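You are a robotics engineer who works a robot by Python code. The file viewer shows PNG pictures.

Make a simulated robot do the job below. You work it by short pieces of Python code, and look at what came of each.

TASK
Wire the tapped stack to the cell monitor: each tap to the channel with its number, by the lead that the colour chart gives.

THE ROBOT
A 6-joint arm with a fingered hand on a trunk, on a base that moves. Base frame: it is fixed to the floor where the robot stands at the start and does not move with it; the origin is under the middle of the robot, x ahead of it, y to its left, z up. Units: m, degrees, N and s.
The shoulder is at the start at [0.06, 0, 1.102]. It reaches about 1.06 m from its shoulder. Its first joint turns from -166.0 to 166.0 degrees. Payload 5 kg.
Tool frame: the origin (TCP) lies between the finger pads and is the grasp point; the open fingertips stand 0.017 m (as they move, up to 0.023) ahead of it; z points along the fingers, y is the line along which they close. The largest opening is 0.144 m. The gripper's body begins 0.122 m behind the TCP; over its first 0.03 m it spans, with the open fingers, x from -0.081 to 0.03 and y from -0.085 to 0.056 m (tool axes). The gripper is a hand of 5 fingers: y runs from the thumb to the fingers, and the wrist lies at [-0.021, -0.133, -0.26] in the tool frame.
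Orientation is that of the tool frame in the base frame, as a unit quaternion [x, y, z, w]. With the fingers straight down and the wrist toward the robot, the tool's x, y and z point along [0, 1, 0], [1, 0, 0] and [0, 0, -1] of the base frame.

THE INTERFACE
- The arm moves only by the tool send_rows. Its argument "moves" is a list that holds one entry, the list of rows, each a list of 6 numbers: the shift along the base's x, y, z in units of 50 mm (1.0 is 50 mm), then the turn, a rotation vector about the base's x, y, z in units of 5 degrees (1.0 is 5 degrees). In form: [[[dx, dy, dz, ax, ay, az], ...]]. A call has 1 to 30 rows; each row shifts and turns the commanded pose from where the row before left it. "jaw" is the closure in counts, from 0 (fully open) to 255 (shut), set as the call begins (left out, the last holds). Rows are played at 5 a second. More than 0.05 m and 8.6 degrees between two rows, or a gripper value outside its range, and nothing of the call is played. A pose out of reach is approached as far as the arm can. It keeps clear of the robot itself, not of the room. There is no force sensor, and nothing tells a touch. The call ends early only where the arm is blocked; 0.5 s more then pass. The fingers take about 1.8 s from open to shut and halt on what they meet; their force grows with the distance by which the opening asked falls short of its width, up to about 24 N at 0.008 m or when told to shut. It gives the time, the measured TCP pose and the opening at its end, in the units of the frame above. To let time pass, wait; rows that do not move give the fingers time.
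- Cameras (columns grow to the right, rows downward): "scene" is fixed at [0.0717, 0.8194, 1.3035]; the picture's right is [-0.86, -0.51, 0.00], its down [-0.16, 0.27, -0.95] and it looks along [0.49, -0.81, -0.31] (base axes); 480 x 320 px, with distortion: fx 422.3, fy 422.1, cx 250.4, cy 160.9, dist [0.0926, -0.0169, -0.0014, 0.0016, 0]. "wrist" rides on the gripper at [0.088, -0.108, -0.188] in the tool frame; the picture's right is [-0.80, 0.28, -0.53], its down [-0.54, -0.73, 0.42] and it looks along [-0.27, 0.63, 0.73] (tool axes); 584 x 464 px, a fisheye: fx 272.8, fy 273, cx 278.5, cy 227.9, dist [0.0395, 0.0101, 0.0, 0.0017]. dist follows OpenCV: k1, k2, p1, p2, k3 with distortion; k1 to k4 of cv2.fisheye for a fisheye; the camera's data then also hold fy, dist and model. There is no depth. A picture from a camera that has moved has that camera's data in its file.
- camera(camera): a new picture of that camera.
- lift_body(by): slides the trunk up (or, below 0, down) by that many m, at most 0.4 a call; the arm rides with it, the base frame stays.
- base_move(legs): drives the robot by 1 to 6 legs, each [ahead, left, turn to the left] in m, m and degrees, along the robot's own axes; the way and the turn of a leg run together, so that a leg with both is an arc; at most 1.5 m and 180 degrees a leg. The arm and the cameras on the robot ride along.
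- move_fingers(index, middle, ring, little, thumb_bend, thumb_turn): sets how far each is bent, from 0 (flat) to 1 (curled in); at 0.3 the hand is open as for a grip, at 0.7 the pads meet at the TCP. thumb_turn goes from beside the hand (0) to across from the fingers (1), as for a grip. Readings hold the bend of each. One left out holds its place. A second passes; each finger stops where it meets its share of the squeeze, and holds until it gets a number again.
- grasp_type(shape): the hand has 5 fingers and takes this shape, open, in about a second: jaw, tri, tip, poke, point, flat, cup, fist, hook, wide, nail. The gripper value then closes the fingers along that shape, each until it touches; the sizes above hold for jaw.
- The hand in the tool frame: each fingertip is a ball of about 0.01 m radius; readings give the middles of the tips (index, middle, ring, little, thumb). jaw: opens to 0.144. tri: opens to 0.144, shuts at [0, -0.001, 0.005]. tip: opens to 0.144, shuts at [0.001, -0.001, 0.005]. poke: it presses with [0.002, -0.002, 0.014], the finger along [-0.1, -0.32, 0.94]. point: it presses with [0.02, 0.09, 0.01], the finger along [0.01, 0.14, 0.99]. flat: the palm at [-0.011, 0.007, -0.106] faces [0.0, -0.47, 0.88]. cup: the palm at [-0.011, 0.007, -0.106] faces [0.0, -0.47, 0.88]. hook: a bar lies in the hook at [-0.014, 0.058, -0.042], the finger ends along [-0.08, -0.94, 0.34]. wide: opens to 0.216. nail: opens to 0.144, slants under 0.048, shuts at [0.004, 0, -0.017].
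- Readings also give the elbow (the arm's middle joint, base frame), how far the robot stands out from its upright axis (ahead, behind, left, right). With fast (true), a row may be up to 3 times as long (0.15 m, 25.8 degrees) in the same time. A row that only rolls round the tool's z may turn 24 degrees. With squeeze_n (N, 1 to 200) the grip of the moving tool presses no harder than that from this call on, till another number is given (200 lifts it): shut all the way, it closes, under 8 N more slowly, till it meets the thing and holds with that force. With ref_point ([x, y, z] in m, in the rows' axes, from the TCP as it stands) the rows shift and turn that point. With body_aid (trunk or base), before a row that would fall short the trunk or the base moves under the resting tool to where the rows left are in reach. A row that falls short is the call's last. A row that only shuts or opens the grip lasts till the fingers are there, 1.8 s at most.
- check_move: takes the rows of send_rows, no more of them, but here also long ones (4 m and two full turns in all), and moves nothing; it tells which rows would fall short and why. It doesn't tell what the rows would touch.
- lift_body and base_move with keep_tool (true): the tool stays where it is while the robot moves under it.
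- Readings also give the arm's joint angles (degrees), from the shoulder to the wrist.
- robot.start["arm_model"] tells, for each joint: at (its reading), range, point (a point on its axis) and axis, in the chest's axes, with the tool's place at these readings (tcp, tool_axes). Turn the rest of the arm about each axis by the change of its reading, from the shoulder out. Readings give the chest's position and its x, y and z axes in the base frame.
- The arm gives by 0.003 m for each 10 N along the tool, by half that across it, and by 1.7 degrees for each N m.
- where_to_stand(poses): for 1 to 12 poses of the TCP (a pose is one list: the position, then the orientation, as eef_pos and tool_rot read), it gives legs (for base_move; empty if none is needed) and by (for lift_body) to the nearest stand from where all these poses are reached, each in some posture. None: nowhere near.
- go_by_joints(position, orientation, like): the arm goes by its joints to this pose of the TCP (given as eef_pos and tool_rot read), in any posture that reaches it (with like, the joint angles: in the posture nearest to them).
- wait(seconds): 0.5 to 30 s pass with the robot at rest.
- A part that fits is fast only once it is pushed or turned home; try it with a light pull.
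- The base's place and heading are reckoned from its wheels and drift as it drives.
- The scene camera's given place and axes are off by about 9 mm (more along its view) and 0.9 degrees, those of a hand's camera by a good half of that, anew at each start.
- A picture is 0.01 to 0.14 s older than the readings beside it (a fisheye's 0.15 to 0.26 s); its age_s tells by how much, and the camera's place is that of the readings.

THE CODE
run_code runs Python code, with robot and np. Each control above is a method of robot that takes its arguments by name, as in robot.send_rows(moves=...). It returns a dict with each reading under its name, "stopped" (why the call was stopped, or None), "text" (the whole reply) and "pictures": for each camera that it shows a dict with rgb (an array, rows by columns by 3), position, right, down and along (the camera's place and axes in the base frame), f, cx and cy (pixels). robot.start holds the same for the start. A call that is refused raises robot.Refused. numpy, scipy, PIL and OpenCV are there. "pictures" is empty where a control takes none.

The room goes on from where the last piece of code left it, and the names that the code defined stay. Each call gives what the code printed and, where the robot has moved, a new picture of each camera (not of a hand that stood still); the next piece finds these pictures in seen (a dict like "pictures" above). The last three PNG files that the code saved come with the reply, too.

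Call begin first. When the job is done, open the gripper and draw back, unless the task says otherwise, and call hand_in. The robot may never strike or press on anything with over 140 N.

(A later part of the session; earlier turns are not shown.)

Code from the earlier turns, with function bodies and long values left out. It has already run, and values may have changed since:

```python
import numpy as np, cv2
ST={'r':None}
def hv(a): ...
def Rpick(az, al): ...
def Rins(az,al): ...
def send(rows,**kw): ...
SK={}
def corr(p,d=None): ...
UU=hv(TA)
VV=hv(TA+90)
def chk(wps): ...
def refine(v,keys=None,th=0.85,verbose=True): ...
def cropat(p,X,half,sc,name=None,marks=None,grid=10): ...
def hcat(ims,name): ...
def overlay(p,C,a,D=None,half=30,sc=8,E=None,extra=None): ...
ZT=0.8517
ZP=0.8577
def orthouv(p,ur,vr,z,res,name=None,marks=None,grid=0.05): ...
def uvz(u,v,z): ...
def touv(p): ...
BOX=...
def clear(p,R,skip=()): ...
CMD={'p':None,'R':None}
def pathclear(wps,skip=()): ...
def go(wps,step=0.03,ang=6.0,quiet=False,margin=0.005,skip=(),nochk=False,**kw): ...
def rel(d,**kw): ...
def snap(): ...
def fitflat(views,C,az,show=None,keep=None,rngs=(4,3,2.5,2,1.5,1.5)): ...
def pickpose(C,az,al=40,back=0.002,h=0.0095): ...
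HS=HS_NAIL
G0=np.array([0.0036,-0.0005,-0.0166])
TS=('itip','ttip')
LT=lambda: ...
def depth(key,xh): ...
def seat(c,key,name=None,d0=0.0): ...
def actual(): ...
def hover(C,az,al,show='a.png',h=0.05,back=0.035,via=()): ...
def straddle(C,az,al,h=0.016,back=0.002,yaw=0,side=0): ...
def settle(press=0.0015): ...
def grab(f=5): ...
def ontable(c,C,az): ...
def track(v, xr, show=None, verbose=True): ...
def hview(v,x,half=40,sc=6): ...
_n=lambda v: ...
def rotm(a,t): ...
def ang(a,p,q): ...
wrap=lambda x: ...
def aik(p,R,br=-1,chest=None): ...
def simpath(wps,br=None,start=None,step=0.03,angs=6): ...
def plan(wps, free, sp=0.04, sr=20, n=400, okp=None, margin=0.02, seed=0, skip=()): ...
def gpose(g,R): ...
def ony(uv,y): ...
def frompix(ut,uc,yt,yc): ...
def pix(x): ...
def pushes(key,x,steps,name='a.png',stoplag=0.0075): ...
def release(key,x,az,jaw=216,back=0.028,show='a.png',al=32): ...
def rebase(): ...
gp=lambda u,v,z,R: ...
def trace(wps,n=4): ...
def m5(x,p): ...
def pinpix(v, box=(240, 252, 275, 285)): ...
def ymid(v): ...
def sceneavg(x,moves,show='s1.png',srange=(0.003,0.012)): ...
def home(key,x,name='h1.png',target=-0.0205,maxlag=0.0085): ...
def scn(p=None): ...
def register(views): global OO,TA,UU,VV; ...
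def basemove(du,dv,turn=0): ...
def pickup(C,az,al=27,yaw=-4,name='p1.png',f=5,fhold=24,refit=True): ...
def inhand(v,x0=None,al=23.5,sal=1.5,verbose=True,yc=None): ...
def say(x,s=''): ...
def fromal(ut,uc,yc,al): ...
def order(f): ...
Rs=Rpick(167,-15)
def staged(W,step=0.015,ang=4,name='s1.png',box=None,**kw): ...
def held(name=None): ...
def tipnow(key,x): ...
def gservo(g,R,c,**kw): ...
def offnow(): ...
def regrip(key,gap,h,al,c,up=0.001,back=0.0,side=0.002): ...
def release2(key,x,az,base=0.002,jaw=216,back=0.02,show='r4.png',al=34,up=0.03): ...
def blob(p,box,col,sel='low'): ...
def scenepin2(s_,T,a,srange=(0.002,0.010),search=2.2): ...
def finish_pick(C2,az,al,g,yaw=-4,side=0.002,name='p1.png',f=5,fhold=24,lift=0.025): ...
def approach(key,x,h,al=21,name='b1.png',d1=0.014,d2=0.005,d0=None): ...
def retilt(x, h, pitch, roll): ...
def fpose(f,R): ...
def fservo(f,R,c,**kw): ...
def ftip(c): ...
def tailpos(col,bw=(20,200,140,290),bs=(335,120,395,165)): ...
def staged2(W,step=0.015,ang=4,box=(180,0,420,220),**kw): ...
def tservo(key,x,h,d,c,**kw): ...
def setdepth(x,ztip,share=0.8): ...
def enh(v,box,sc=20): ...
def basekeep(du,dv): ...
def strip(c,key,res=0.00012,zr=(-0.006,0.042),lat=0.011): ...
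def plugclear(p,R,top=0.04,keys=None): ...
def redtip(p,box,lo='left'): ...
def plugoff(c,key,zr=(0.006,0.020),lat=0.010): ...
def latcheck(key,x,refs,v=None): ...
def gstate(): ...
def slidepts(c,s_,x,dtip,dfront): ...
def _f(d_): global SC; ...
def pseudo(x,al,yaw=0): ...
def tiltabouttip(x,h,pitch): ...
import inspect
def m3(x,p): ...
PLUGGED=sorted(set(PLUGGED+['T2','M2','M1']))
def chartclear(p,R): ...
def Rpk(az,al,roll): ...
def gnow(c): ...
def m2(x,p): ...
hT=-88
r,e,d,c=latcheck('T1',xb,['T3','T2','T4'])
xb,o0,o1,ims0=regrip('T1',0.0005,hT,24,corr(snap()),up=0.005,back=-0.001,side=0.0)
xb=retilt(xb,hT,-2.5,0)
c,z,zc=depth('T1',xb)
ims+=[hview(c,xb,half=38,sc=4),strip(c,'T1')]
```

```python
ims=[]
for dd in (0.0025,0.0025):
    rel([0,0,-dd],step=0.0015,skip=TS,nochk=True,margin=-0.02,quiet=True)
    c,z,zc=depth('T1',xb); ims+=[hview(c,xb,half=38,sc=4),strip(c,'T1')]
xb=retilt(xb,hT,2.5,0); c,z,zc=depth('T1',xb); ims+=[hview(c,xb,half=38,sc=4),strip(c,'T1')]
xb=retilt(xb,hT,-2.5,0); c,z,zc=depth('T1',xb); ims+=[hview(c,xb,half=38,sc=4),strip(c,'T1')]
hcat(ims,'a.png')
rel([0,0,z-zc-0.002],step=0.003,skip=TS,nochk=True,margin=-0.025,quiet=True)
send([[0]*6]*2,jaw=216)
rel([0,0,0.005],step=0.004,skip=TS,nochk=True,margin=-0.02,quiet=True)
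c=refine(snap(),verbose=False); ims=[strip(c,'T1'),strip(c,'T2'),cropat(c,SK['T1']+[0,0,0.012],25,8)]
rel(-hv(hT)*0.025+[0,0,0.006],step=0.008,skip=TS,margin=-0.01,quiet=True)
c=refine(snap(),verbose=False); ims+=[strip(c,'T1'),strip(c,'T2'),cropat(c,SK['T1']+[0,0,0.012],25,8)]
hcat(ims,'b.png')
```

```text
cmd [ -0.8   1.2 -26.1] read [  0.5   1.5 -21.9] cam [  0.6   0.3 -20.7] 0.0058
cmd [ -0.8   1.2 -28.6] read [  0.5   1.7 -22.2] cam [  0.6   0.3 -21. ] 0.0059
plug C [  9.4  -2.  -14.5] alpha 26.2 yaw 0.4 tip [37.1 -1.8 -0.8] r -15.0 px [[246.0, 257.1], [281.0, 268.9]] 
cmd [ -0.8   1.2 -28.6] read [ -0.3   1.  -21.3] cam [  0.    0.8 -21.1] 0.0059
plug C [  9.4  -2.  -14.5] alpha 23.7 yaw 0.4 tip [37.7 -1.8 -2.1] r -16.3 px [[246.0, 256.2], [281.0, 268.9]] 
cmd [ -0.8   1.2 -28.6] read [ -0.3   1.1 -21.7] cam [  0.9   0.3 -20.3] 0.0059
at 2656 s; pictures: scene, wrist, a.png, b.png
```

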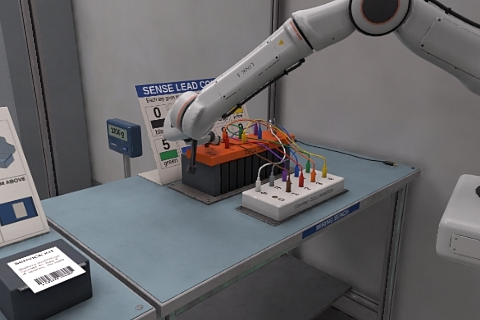

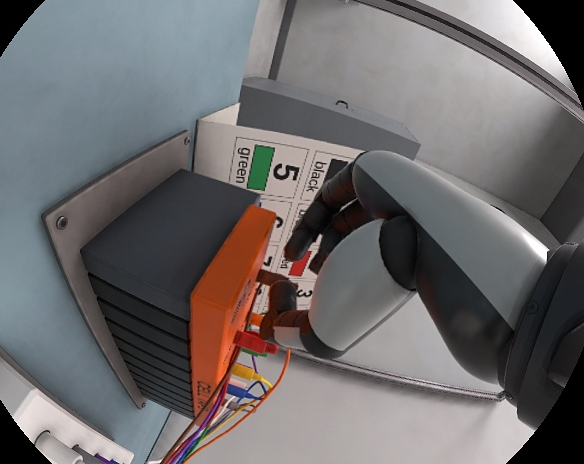

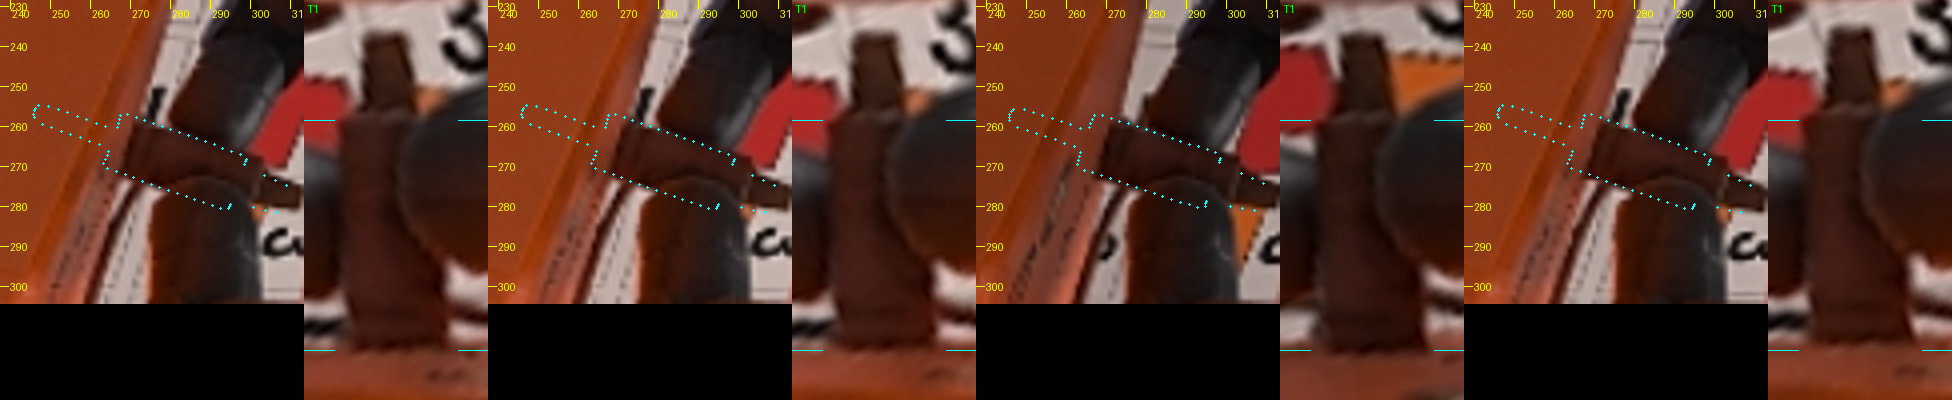

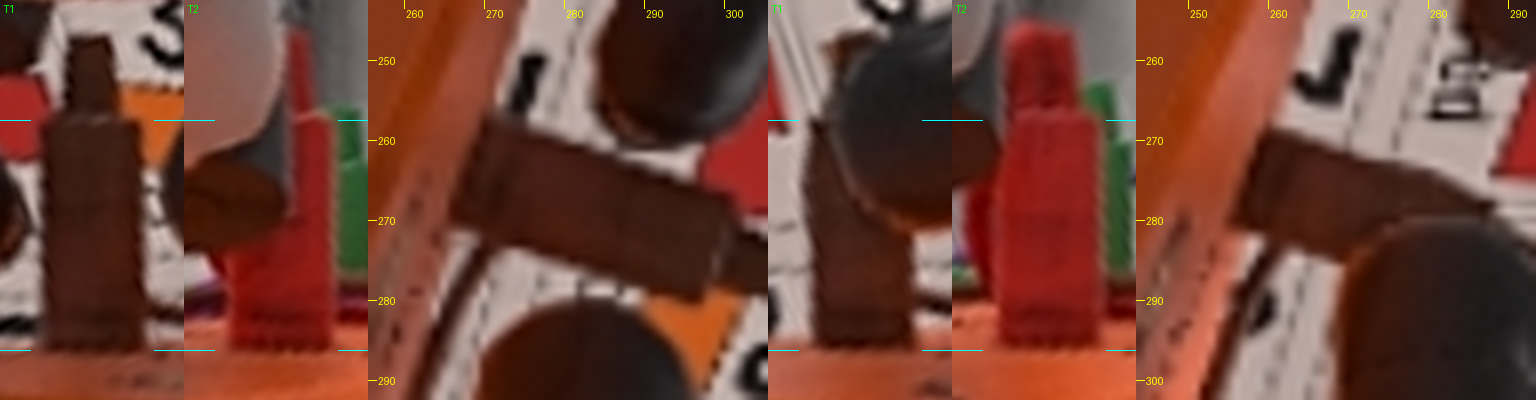

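```python
PLUGGED=sorted(set(PLUGGED+['T1']))
g=CMD['p']+CMD['R']@G0
go([gpose(g-hv(hT)*0.01+[0,0,0.05],Rins(hT,26))],step=0.015,skip=TS,margin=0)
cT1=refine(snap(),verbose=False)
gU=uvz(0.76,0.10,1.17)
print(np.round(Rs,2))
W=[gpose(gU,Rins(-70,28)),gpose(gU,Rins(-46,26)),gpose(gU,Rins(-13,28)),gpose(uvz(0.68,0.0,1.2),Rins(-13,55)),gpose(uvz(0.66,-0.2,1.2),Rs)]
for p,R in W: print(np.round(aik(p,R),0),clear(p,R)[:2])
print(chk(W))
go(W,step=0.03,ang=5)
cS=refine(snap()); print(np.round(touv(cS['position']),3))
cropat(cT1,SK['T1']+[0,0,0.01],90,5,'a.png')
```

```text
t 2657.1 uvz [0.7748 0.0671 1.0484] err [ 0.7 -2.3 -0.5] deg 0.1 q [ -21.6   49.7   72.4  118.1  -73.  -116.9] w 0.0234 clr (0.0331, 'cover', 'idip')
[[-0.94  0.22  0.25]
 [ 0.22  0.97 -0.06]
 [-0.26  0.   -0.97]]
[ -20.   29.   87.  109.  -52. -132.] [(0.1449, 'chart3', 'idip'), (0.1735, 'chart2', 'idip')]
[ -13.   20.  103.   64.  -23. -117.] [(0.1596, 'chart3', 'idip'), (0.1815, 'cover', 'itip')]
[  3.  19. 102. -69. -34.   0.] [(0.1766, 'chart3', 'itip'), (0.1816, 'cover', 'itip')]
[  14.   13.   95. -112.  -60.   66.] [(0.2114, 'cover', 'itip'), (0.2296, 'stack', 'itip')]
[  33.   29.   69. -108. -102.   92.] [(0.2135, 'cover', 'itip'), (0.2319, 'stack', 'itip')]
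every row is in reach
t 2664.8 uvz [ 0.6678 -0.2001  1.1821] err [-0.1 -0.7 -2.8] deg 0.3 q [  32.3   29.1   69.  -108.6 -101.5   91.4] w 0.0233 clr (0.0838, 'cover', 'itip')
refine 2 rms 0.02 [ 0.1 -0.   0.5] [-0.02  0.12  0.02]
[ 0.532 -0.318  1.345]
at 2665 s; pictures: scene, wrist, a.png
```

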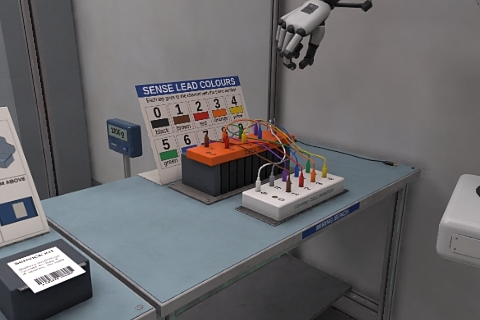

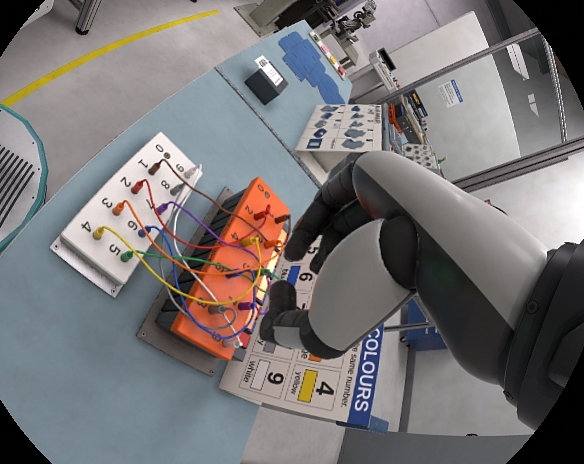

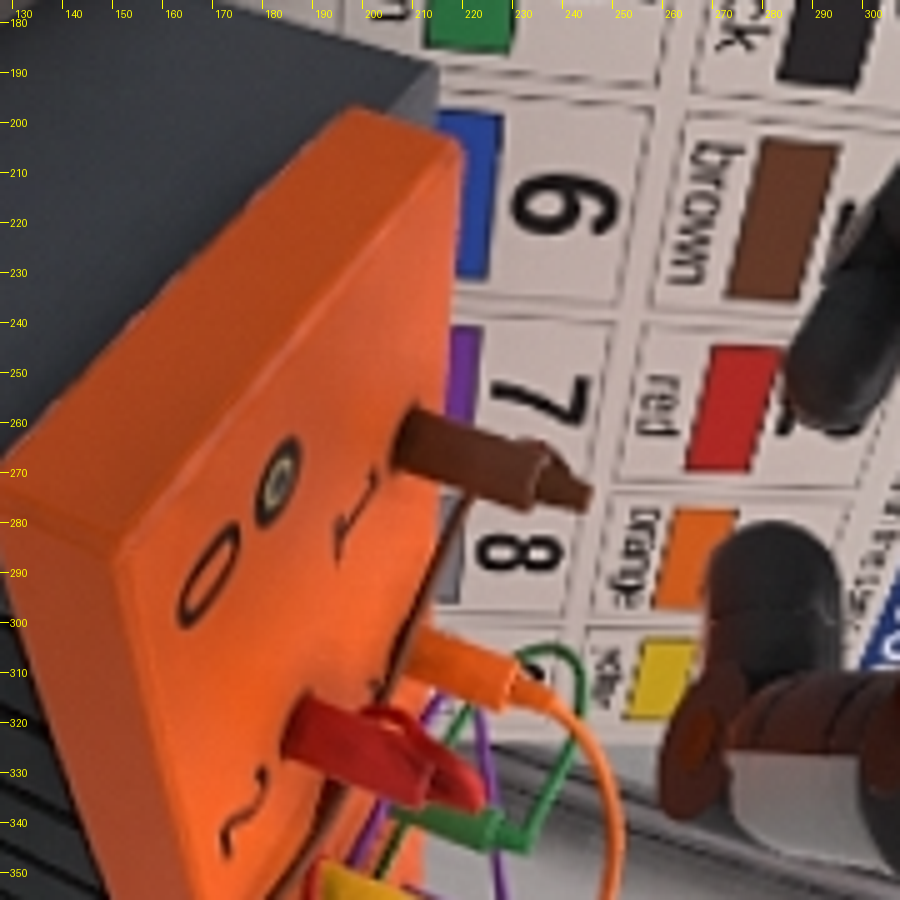

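```python
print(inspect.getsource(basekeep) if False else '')
basekeep(0.0,-0.08)
go([gpose(uvz(0.60,-0.36,1.10),Rpick(167,-20))],step=0.03,ang=5)
cS=corr(snap()); print(np.round(touv(cS['position']),3))
orthouv(cS,(0.40,1.02),(-0.66,-0.18),ZP,0.0006,'a.png')
```

```text
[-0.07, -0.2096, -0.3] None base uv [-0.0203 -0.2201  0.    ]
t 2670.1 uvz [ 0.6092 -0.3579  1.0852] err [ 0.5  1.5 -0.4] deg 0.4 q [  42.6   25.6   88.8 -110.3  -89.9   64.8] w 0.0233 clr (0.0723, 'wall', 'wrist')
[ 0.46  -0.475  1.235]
at 2671 s; pictures: scene, wrist, a.png
```

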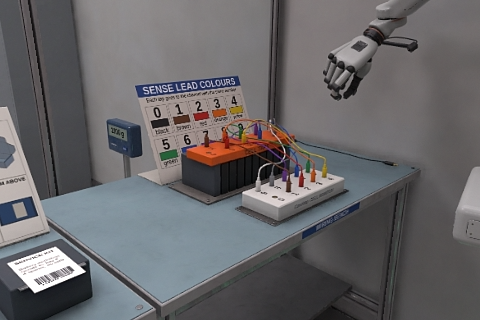

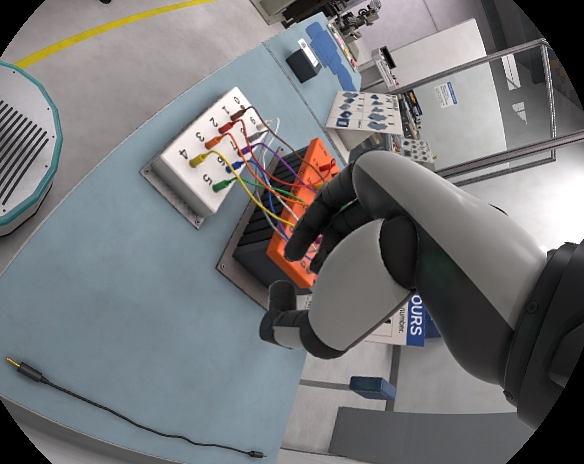

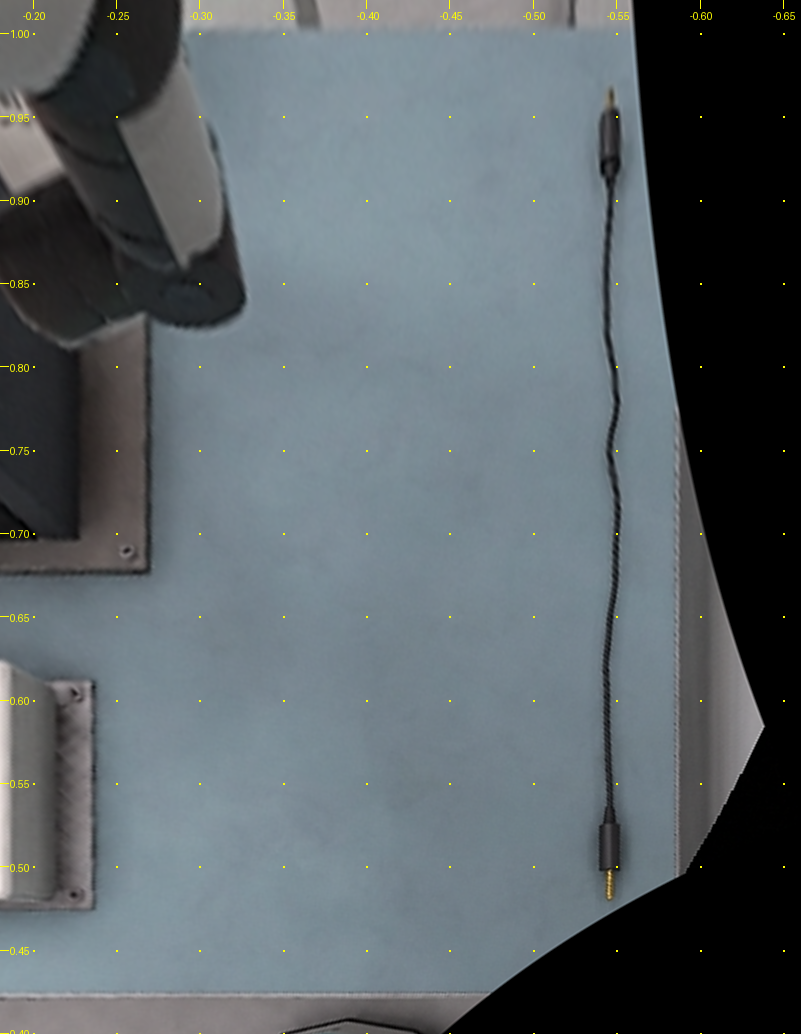

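```python
Cn,azn=fitflat([cS],uvz(0.512,-0.545,ZP),167,None)[:2]
def allclear(p,R):
    out={}
    for k in ('wall','table','monitor'):
        sk=tuple(x for x in BOX if x!=k)
        out[k]=clear(p,R,skip=TS)[0] if False else None
    return clear(p,R,skip=TS)[:4]
print(TS)
for az in (62,77,92):
  for al in (-25,-35,-45,-55):
    R=Rpick(az,al); p,_=gpose(uvz(0.520,-0.568,ZT+0.0115),R); q=aik(p,R)
    print(az,al,np.round(q,0) if q is not None else None,clear(p,R,skip=TS)[:3])
print(np.round(HS[14:]*1000))
```

```text
flat fit uv [ 0.5114 -0.5455  0.8577] az 166.9 med res 0.11
('itip', 'ttip')
62 -25 [ 47.  33. 120.  29. -20. -48.] [(-0.0114, 'wall', 'lpip'), (0.0066, 'table', 'idip'), (0.1798, 'monitor', 'cam')]
62 -35 [ 42.  35. 121.  47. -33. -60.] [(0.0008, 'wall', 'lpip'), (0.0058, 'table', 'idip'), (0.1474, 'mflange', 'cam')]
62 -45 [ 37.  38. 121.  57. -46. -65.] [(0.0047, 'table', 'idip'), (0.0138, 'wall', 'lpip'), (0.1153, 'mflange', 'cam')]
62 -55 [ 33.  42. 121.  66. -59. -66.] [(0.0036, 'table', 'idip'), (0.0274, 'wall', 'lpip'), (0.0901, 'mflange', 'cam')]
77 -25 [ 52.  33. 120. -19. -20. -17.] [(-0.0023, 'wall', 'lpip'), (0.0066, 'table', 'idip'), (0.2113, 'mflange', 'cam')]
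77 -35 [ 48.  34. 124.  11. -31. -43.] [(0.0058, 'table', 'idip'), (0.0103, 'wall', 'lpip'), (0.1787, 'mflange', 'cam')]
77 -45 [ 44.  36. 126.  28. -44. -53.] [(0.0047, 'table', 'idip'), (0.0238, 'wall', 'lpip'), (0.1504, 'mflange', 'cam')]
77 -55 [ 40.  40. 127.  39. -59. -57.] [(0.0036, 'table', 'idip'), (0.0378, 'wall', 'lpip'), (0.1296, 'mflange', 'cam')]
92 -25 [ 57.  34. 118. -55. -27.   6.] [(0.0066, 'table', 'idip'), (0.0096, 'wall', 'lpip'), (0.2514, 'mflange', 'cam')]
92 -35 [ 54.  34. 123. -24. -33. -25.] [(0.0058, 'table', 'idip'), (0.0218, 'wall', 'lpip'), (0.2241, 'mflange', 'cam')]
92 -45 [ 51.  36. 127.  -2. -45. -42.] [(0.0047, 'table', 'idip'), (0.0325, 'wall', 'tip_j'), (0.2015, 'mflange', 'cam')]
92 -55 [ 49.  39. 129.  12. -60. -50.] [(0.0036, 'table', 'idip'), (0.0336, 'wall', 'tip_j'), (0.1858, 'mflange', 'cam')]
[[  10.  -50. -115.   22.]
 [ -20.    0. -125.   40.]
 [ -20.  -50. -155.   40.]
 [ -21.  -85. -190.   40.]
 [ -21. -133. -260.   55.]
 [  90. -118. -205.   25.]
 [  40. -100. -195.   12.]]
at 2671 s; pictures: none, as the robot has not moved
```

```python
send([[0]*6]*2,jaw=240,squeeze_n=5)
Rn=Rpick(79,-47)
W=[gpose(uvz(0.58,-0.40,1.08),Rpick(135,-32)),gpose(uvz(0.55,-0.45,1.03),Rpick(105,-44)),gpose(uvz(0.52,-0.50,0.97),Rn),gpose(uvz(0.517,-0.535,0.91),Rn)]
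for p,R in W: print(np.round(aik(p,R),0),clear(p,R)[:2])
print(chk(W),pathclear(W))
go(W,step=0.025,ang=5)
c=corr(snap()); print(ST['r']['gripper_width'],np.round(np.array(c['tips'])*1000,1).tolist(), np.round(touv(ST['r']['elbow']),3))
Cn2,azn2=fitflat([c],Cn,azn,'a.png')[:2]
```

```text
[  46.   10.  116. -103.  -51.   46.] [(0.1093, 'wall', 'wrist'), (0.1702, 'cover', 'idip')]
[ 41.   6. 135. -33. -22. -24.] [(0.139, 'wall', 'tip_j'), (0.1674, 'table', 'itip')]
[ 35.  16. 135.  42. -36. -70.] [(0.096, 'wall', 'lpip'), (0.1074, 'table', 'itip')]
[ 40.  27. 132.  32. -43. -58.] [(0.0474, 'table', 'itip'), (0.061, 'wall', 'lpip')]
every row is in reach (0.0474, 'table', 'itip')
t 2677.3 uvz [ 0.5184 -0.5494  0.9026] err [0.4 0.1 1.3] deg 0.1 q [ 39.7  27.6 131.6  32.3 -43.2 -58.3] w 0.0098 clr (0.0474, 'table', 'itip')
0.0098 [[5.6, 15.2, -16.6], [-11.5, -6.1, -67.2], [-34.8, -9.8, -78.4], [-51.1, -11.6, -86.7], [3.3, -15.6, -17.3]] [ 0.214 -0.295  1.469]
flat fit uv [ 0.5085 -0.5458  0.8577] az 166.4 med res 0.18
at 2678 s; pictures: scene, wrist, a.png
```

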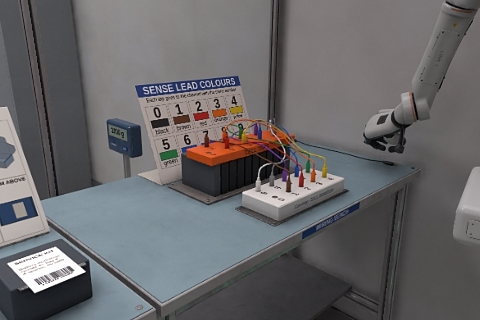

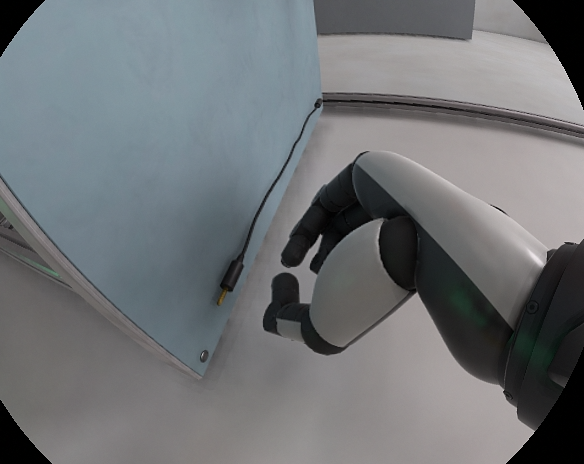

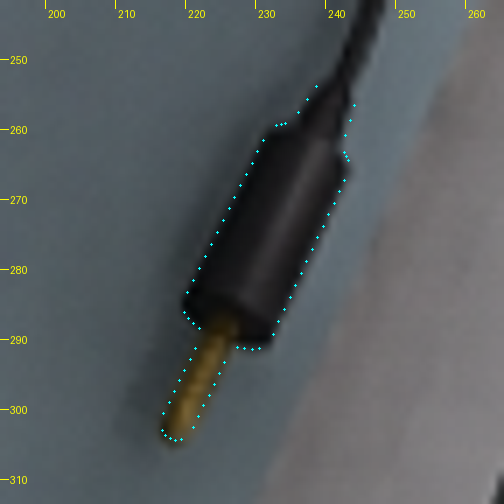

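```python
send([[0]*6]*2,jaw=255,squeeze_n=3)
Cn=(Cn+Cn2)/2
gN=uvz(0.5125,-0.5675,ZT+0.012)
gservo(gN+[0,0,0.025],Rn,corr(snap()),step=0.008,skip=TS,margin=0.003)
c=corr(snap()); g,tR=gnow(c); print(np.round(touv(g),4),np.round(np.array(c['tips'])[[0,4]]*1000,1).tolist())
Cn2,azn2=fitflat([c],Cn,azn,None)[:2]
gservo(gN,Rn,c,step=0.005,skip=TS,margin=0.0)
c=corr(snap()); g,tR=gnow(c); print(np.round(touv(g),4),g[2]-ZT)
hcat([overlay(c,Cn2,hv(azn2),half=50,sc=7),cropat(scn(),Cn,22,16)],'a.png')
```

```text
t 2681.0 uvz [ 0.5137 -0.581   0.8806] err [ 0.8 -0.1  0.4] deg 0.1 q [ 44.1  32.  128.7  26.1 -44.3 -54.9] w 0.0 clr (0.0294, 'wall', 'lpip')
[ 0.5134 -0.5666  0.8889] [[6.0, 8.2, -16.2], [2.8, -10.3, -18.3]]
flat fit uv [ 0.5076 -0.5447  0.8577] az 166.7 med res 0.14
t 2682.9 uvz [ 0.5121 -0.5819  0.8547] err [ 0.1  0.1 -0.3] deg 0.1 q [ 44.2  36.2 127.7  26.  -48.  -52.6] w 0.0 clr (0.005, 'table', 'idip')
[ 0.5119 -0.5686  0.8624] 0.010726567436749934
at 2683 s; pictures: scene, wrist, a.png
```

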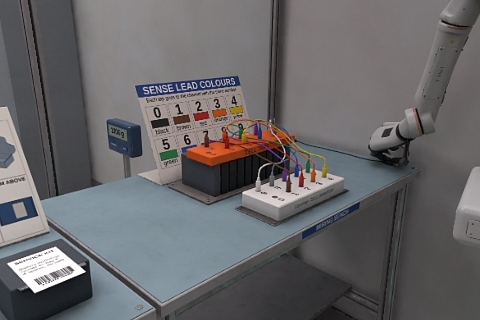

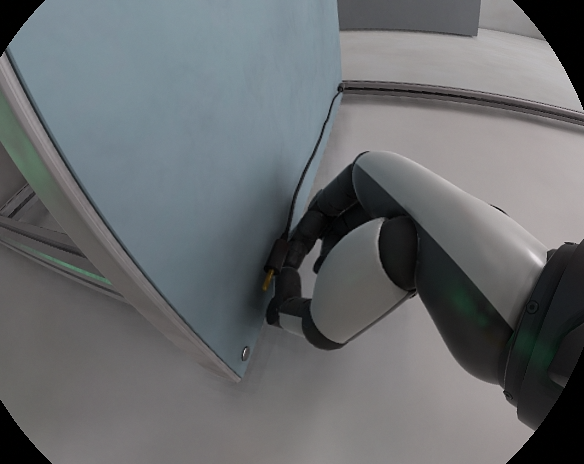

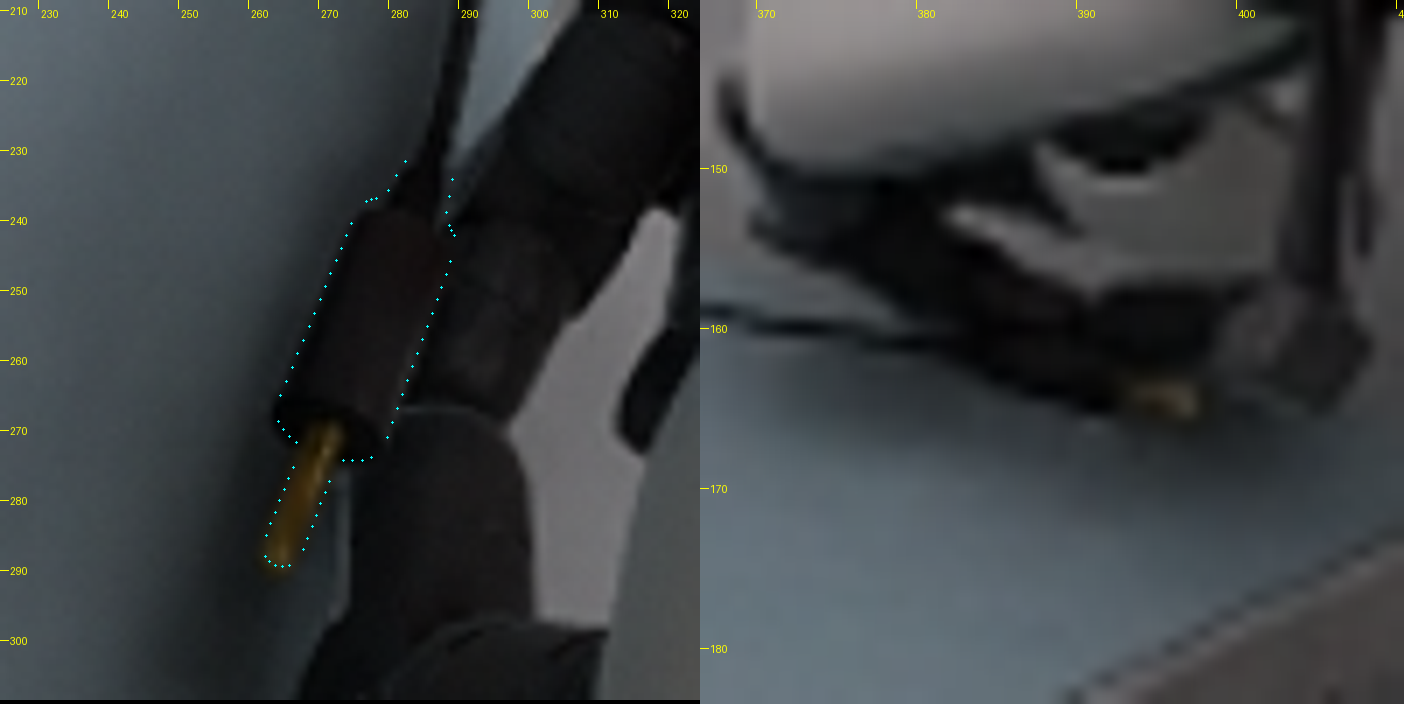

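```python
rel([0,0,0.0008],skip=TS,margin=0,quiet=True)
rel(VV*0.05+UU*0.002,step=0.005,skip=TS,margin=0.0)
c=corr(snap()); g,tR=gnow(c); print(np.round(touv(g),4),g[2]-ZT)
Cn2,azn2=fitflat([c],g+VV*0.015-UU*0.003,163,None)[:2]
hcat([overlay(c,Cn2,hv(azn2),half=50,sc=7),cropat(scn(),Cn2,30,12)],'a.png')
```

```text
t 2686.6 uvz [ 0.5142 -0.5315  0.8542] err [ 0.3  0.5 -1.6] deg 0.1 q [ 37.6  34.7 131.5  34.3 -51.2 -53. ] w 0.0 clr (0.0058, 'table', 'idip')
[ 0.513  -0.5196  0.8648] 0.013121545121361211
flat fit uv [ 0.5134 -0.4994  0.8577] az 152.9 med res 0.21
at 2687 s; pictures: scene, wrist, a.png
```

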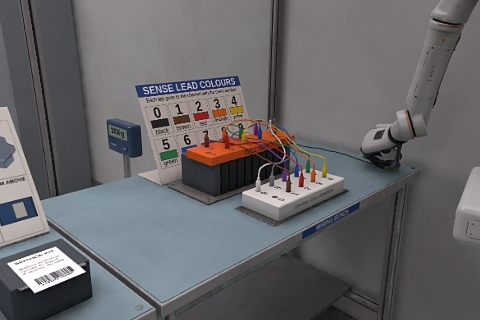

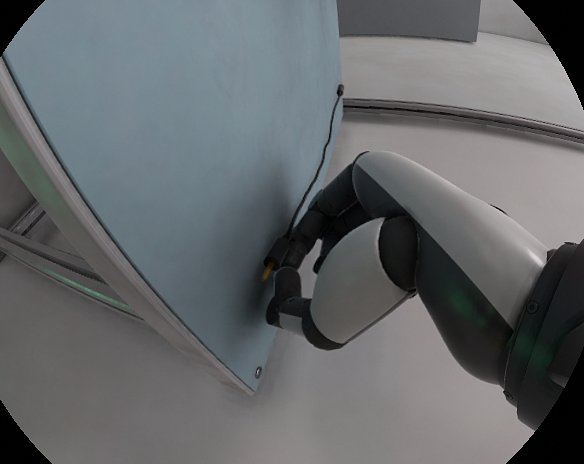

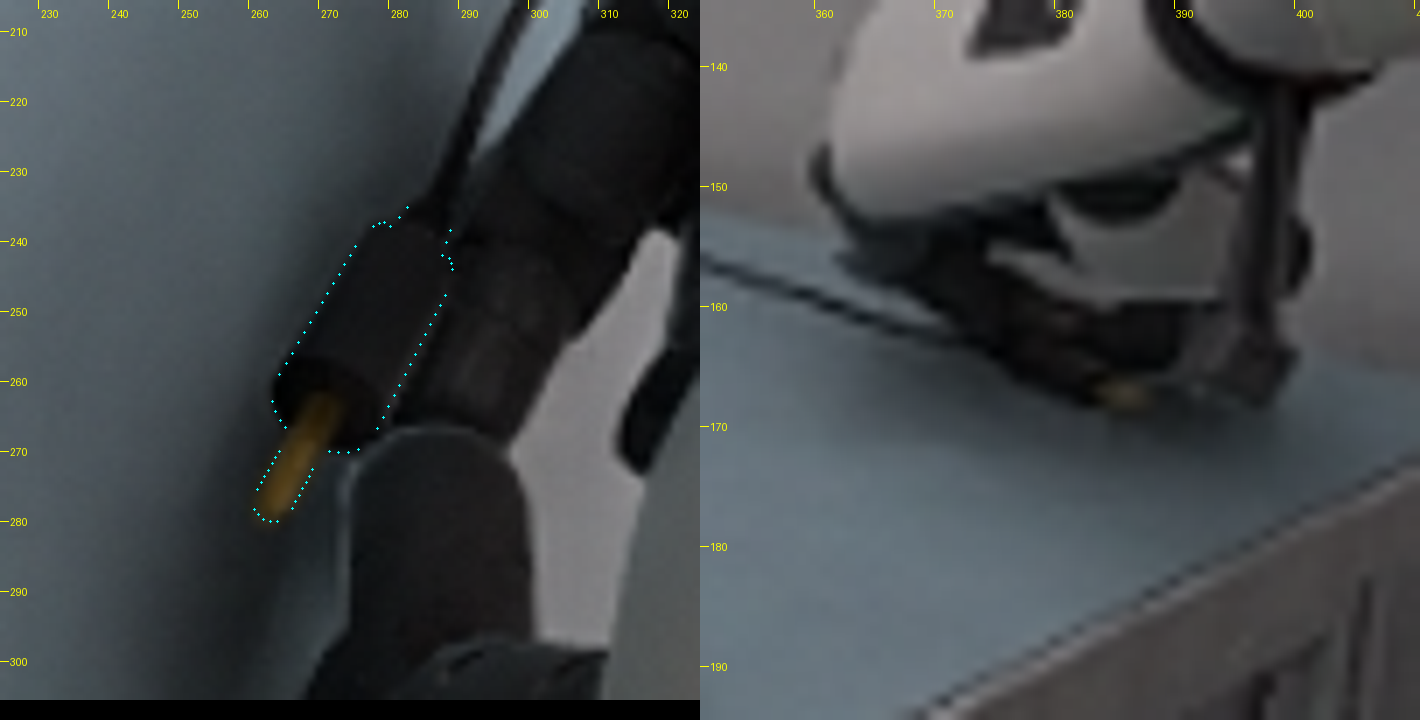

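```python
def nudgestep(du,dv,R,azg):
    global Cn2,azn2
    c=corr(snap()); g,tR=gnow(c); t=g+UU*du+VV*dv; t[2]=ZT+0.012
    p,_=gpose(t,R); print('q',np.round(aik(p,R),0),clear(p,R,skip=TS)[:2])
    gservo(t,R,c,step=0.005,ang=2,skip=TS,margin=0.0)
    c=corr(snap()); g2,tR=gnow(c); print(np.round(touv(g2),4),g2[2]-ZT)
    Cn2,azn2=fitflat([c],Cn2+(g2-g)*[1,1,0],azg,None)[:2]
    return c
c=nudgestep(0.006,0.05,Rpick(79,-36),146); ims=[overlay(c,Cn2,hv(azn2),half=50,sc=7)]
c=nudgestep(0.008,0.04,Rpick(79,-28),azn2-5); ims.append(overlay(c,Cn2,hv(azn2),half=50,sc=7))
hcat(ims,'a.png')
```

```text
q [ 36.  30. 132.  27. -38. -47.] [(0.0062, 'table', 'idip'), (0.1114, 'wall', 'lpip')]
t 2691.1 uvz [ 0.5205 -0.4791  0.8518] err [ 0.7  0.9 -0.3] deg 0.3 q [ 35.3  30.3 132.4  28.7 -38.7 -47.3] w 0.0 clr (0.0058, 'table', 'idip')
[ 0.5193 -0.4673  0.8633] 0.011550701001219132
flat fit uv [ 0.52   -0.4431  0.8577] az 161.5 med res 0.23
q [ 34.  28. 132.  22. -30. -40.] [(0.0069, 'table', 'idip'), (0.112, 'monitor', 'cam')]
t 2694.3 uvz [ 0.5278 -0.4378  0.852 ] err [0.1 0.6 1.1] deg 0.1 q [ 33.6  27.8 132.1  22.4 -29.4 -41.2] w 0.0 clr (0.0062, 'table', 'idip')
[ 0.5269 -0.4272  0.8639] 0.012241754809474203
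flat fit uv [ 0.5317 -0.4059  0.8577] az 147.4 med res 0.14
at 2695 s; pictures: scene, wrist, a.png
```

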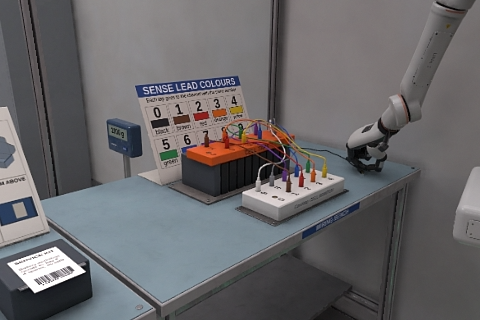

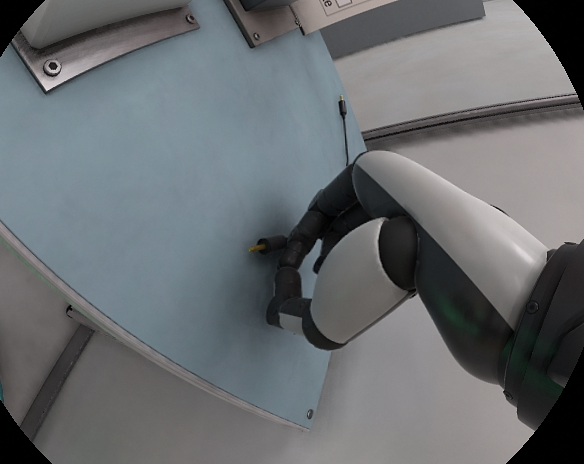

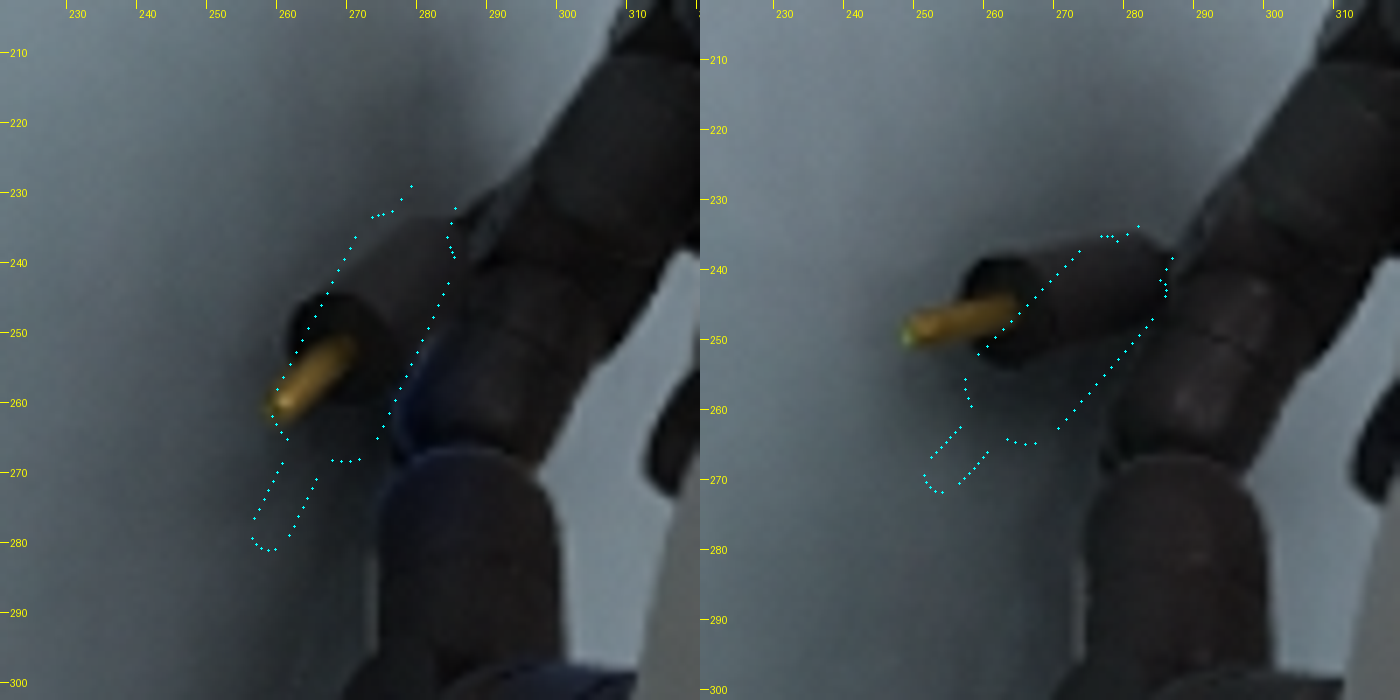

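```python
rel(-VV*0.008-UU*0.004+[0,0,0.003],step=0.003,skip=TS,margin=0.0,quiet=True)
rel([0,0,0.05],step=0.01,skip=TS,margin=0.0,quiet=True)
c1=corr(snap())
W=[gpose(uvz(0.55,-0.40,1.0),Rpick(105,-35)),gpose(uvz(0.59,-0.37,1.06),Rpick(140,-25))]
for p,R in W: print(np.round(aik(p,R),0),clear(p,R)[:2])
go(W,step=0.025,ang=5)
cS=corr(snap()); print(np.round(touv(cS['position']),3))
orthouv(cS,(0.40,1.02),(-0.66,-0.18),ZP,0.0006,'a.png')
```

```text
[ 37.   8. 134. -45. -18.  -7.] [(0.1366, 'cover', 'ipip'), (0.1373, 'table', 'itip')]
[  43.   15.  111. -108.  -57.   55.] [(0.113, 'wall', 'wrist'), (0.1368, 'cover', 'idip')]
t 2701.6 uvz [ 0.5993 -0.3749  1.0468] err [-0.3 -0.7  0.3] deg 0.1 q [  43.2   15.3  110.3 -108.7  -56.4   56. ] w 0.0 clr (0.0679, 'table', 'itip')
[ 0.403 -0.405  1.186]
at 2702 s; pictures: scene, wrist, a.png
```

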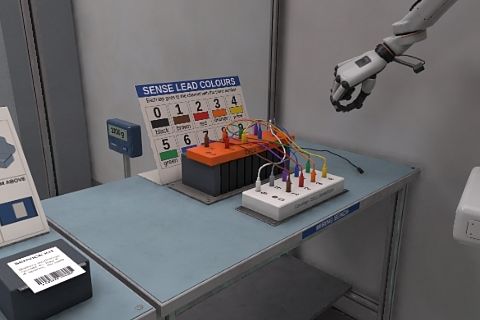

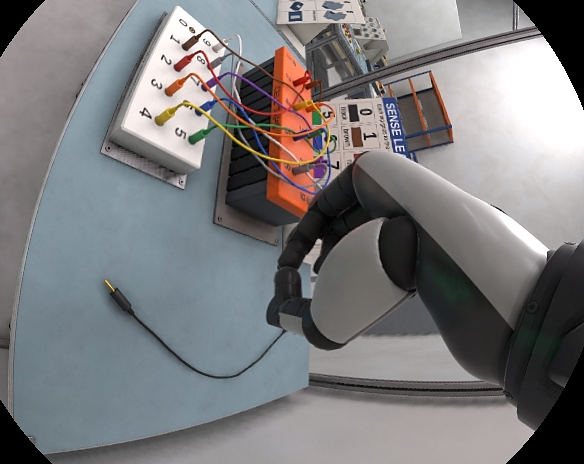

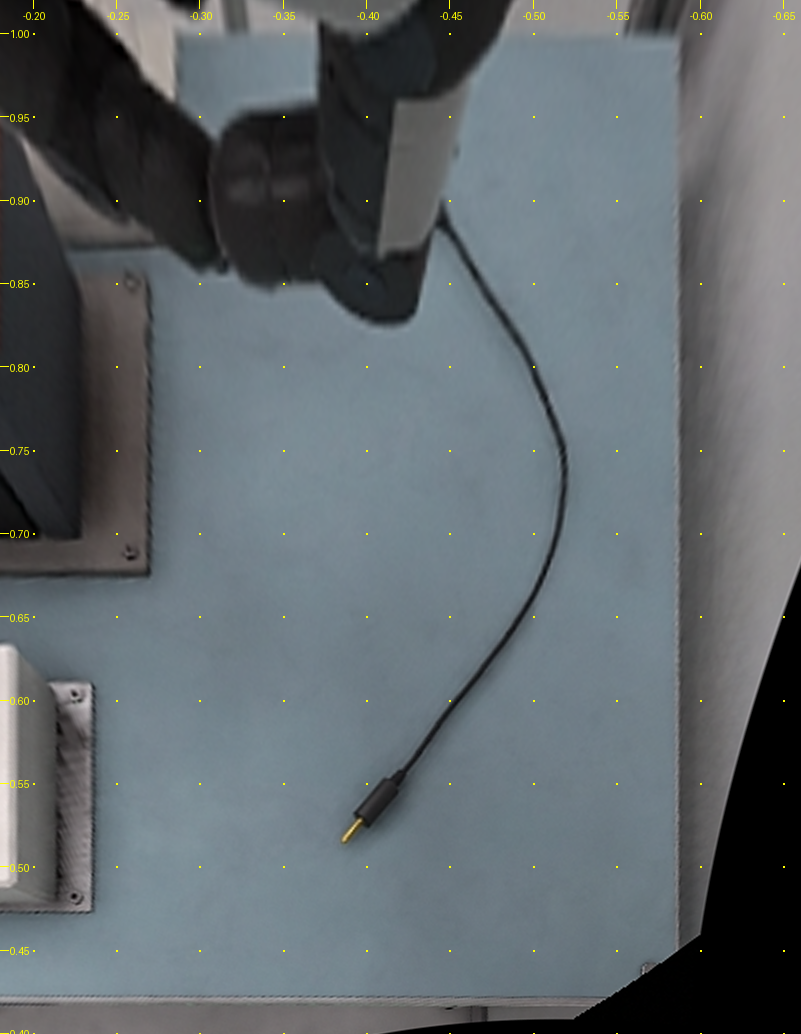

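```python
Cn,azn=fitflat([cS],uvz(0.539,-0.407,ZP),126,'b.png')[:2]
for al in (-8,0,8):
    p,R=pickpose(Cn,azn-3,al); print(al,np.round(aik(p,R),0),clear(p,R,skip=TS)[:3])
for az in (135,150,165):
  for vv in (-0.36,-0.34):
    p,R=pickpose(uvz(0.55,vv,ZP),az,26); print(az,vv,np.round(aik(p,R),0),clear(p,R,skip=TS)[:3])
send([[0]*6]*2,jaw=216)
```

```text
flat fit uv [ 0.5383 -0.4055  0.8577] az 125.8 med res 0.11
-8 [  49.   36.  111. -102.  -46.   52.] [(0.0056, 'table', 'idip'), (0.0695, 'wall', 'wrist'), (0.1127, 'mflange', 'ipip')]
0 [  49.   40.  104. -110.  -54.   68.] [(0.0059, 'table', 'idip'), (0.0458, 'wall', 'wrist'), (0.1161, 'mflange', 'ipip')]
8 [  50.   44.   97. -114.  -63.   81.] [(0.006, 'table', 'idip'), (0.0224, 'wall', 'wrist'), (0.1193, 'mflange', 'ipip')]
135 -0.36 [  44.   58.   75. -115.  -91.  106.] [(0.0053, 'table', 'rpip'), (0.0235, 'wall', 'wrist'), (0.0737, 'mflange', 'ipip')]
135 -0.34 [  43.   57.   78. -114.  -88.  105.] [(0.0053, 'table', 'rpip'), (0.0435, 'wall', 'wrist'), (0.0563, 'mflange', 'ipip')]
150 -0.36 [  41.   63.   66. -116. -103.  107.] [(0.0053, 'table', 'rpip'), (0.0404, 'wall', 'wrist'), (0.0653, 'mflange', 'ipip')]
150 -0.34 [  40.   61.   69. -117. -100.  106.] [(0.0053, 'table', 'rpip'), (0.0486, 'mflange', 'ipip'), (0.0548, 'plate', 'lpip')]
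165 -0.36 [  37.   67.   58. -118. -114.  106.] [(0.0053, 'table', 'rpip'), (0.0567, 'plate', 'lpip'), (0.0604, 'mflange', 'ipip')]
165 -0.34 [  36.   65.   61. -118. -111.  105.] [(0.0053, 'table', 'rpip'), (0.0434, 'plate', 'lpip'), (0.0443, 'mflange', 'ipip')]
at 2703 s; pictures: scene, wrist, b.png
```

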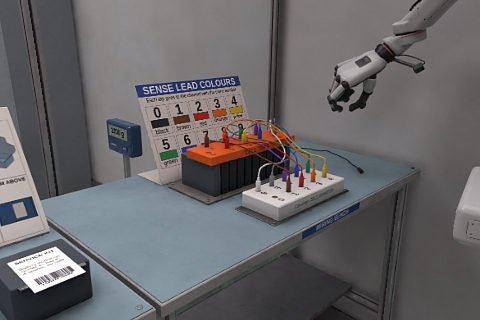

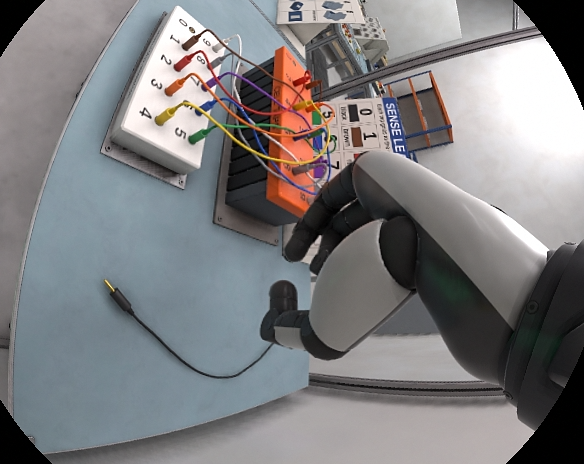

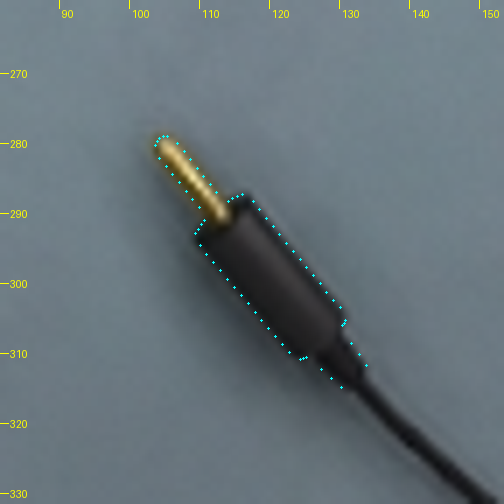

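```python
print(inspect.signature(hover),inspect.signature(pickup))
Cn,azn,c=hover(Cn,azn,-5,show='b.png',h=0.05,back=0.02)
xk=pickup(Cn,azn,al=-5,yaw=-2,name='p1.png',f=5,fhold=12)
```

```text
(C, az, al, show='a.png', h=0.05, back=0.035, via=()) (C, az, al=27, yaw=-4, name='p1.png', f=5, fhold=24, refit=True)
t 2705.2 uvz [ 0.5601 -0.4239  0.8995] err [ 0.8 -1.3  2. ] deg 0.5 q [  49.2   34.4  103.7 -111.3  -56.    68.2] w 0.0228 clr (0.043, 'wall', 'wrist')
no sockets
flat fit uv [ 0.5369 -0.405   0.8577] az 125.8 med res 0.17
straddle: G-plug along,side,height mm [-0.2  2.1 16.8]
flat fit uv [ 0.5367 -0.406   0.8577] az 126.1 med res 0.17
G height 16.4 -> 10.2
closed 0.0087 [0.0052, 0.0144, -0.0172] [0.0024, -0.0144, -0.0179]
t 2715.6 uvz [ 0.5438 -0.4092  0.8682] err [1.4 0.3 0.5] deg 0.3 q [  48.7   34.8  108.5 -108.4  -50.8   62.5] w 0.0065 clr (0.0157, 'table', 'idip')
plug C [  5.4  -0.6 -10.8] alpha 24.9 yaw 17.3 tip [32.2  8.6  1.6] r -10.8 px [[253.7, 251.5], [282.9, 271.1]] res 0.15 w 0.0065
at 2716 s; pictures: scene, wrist, b.png, p1.png
```

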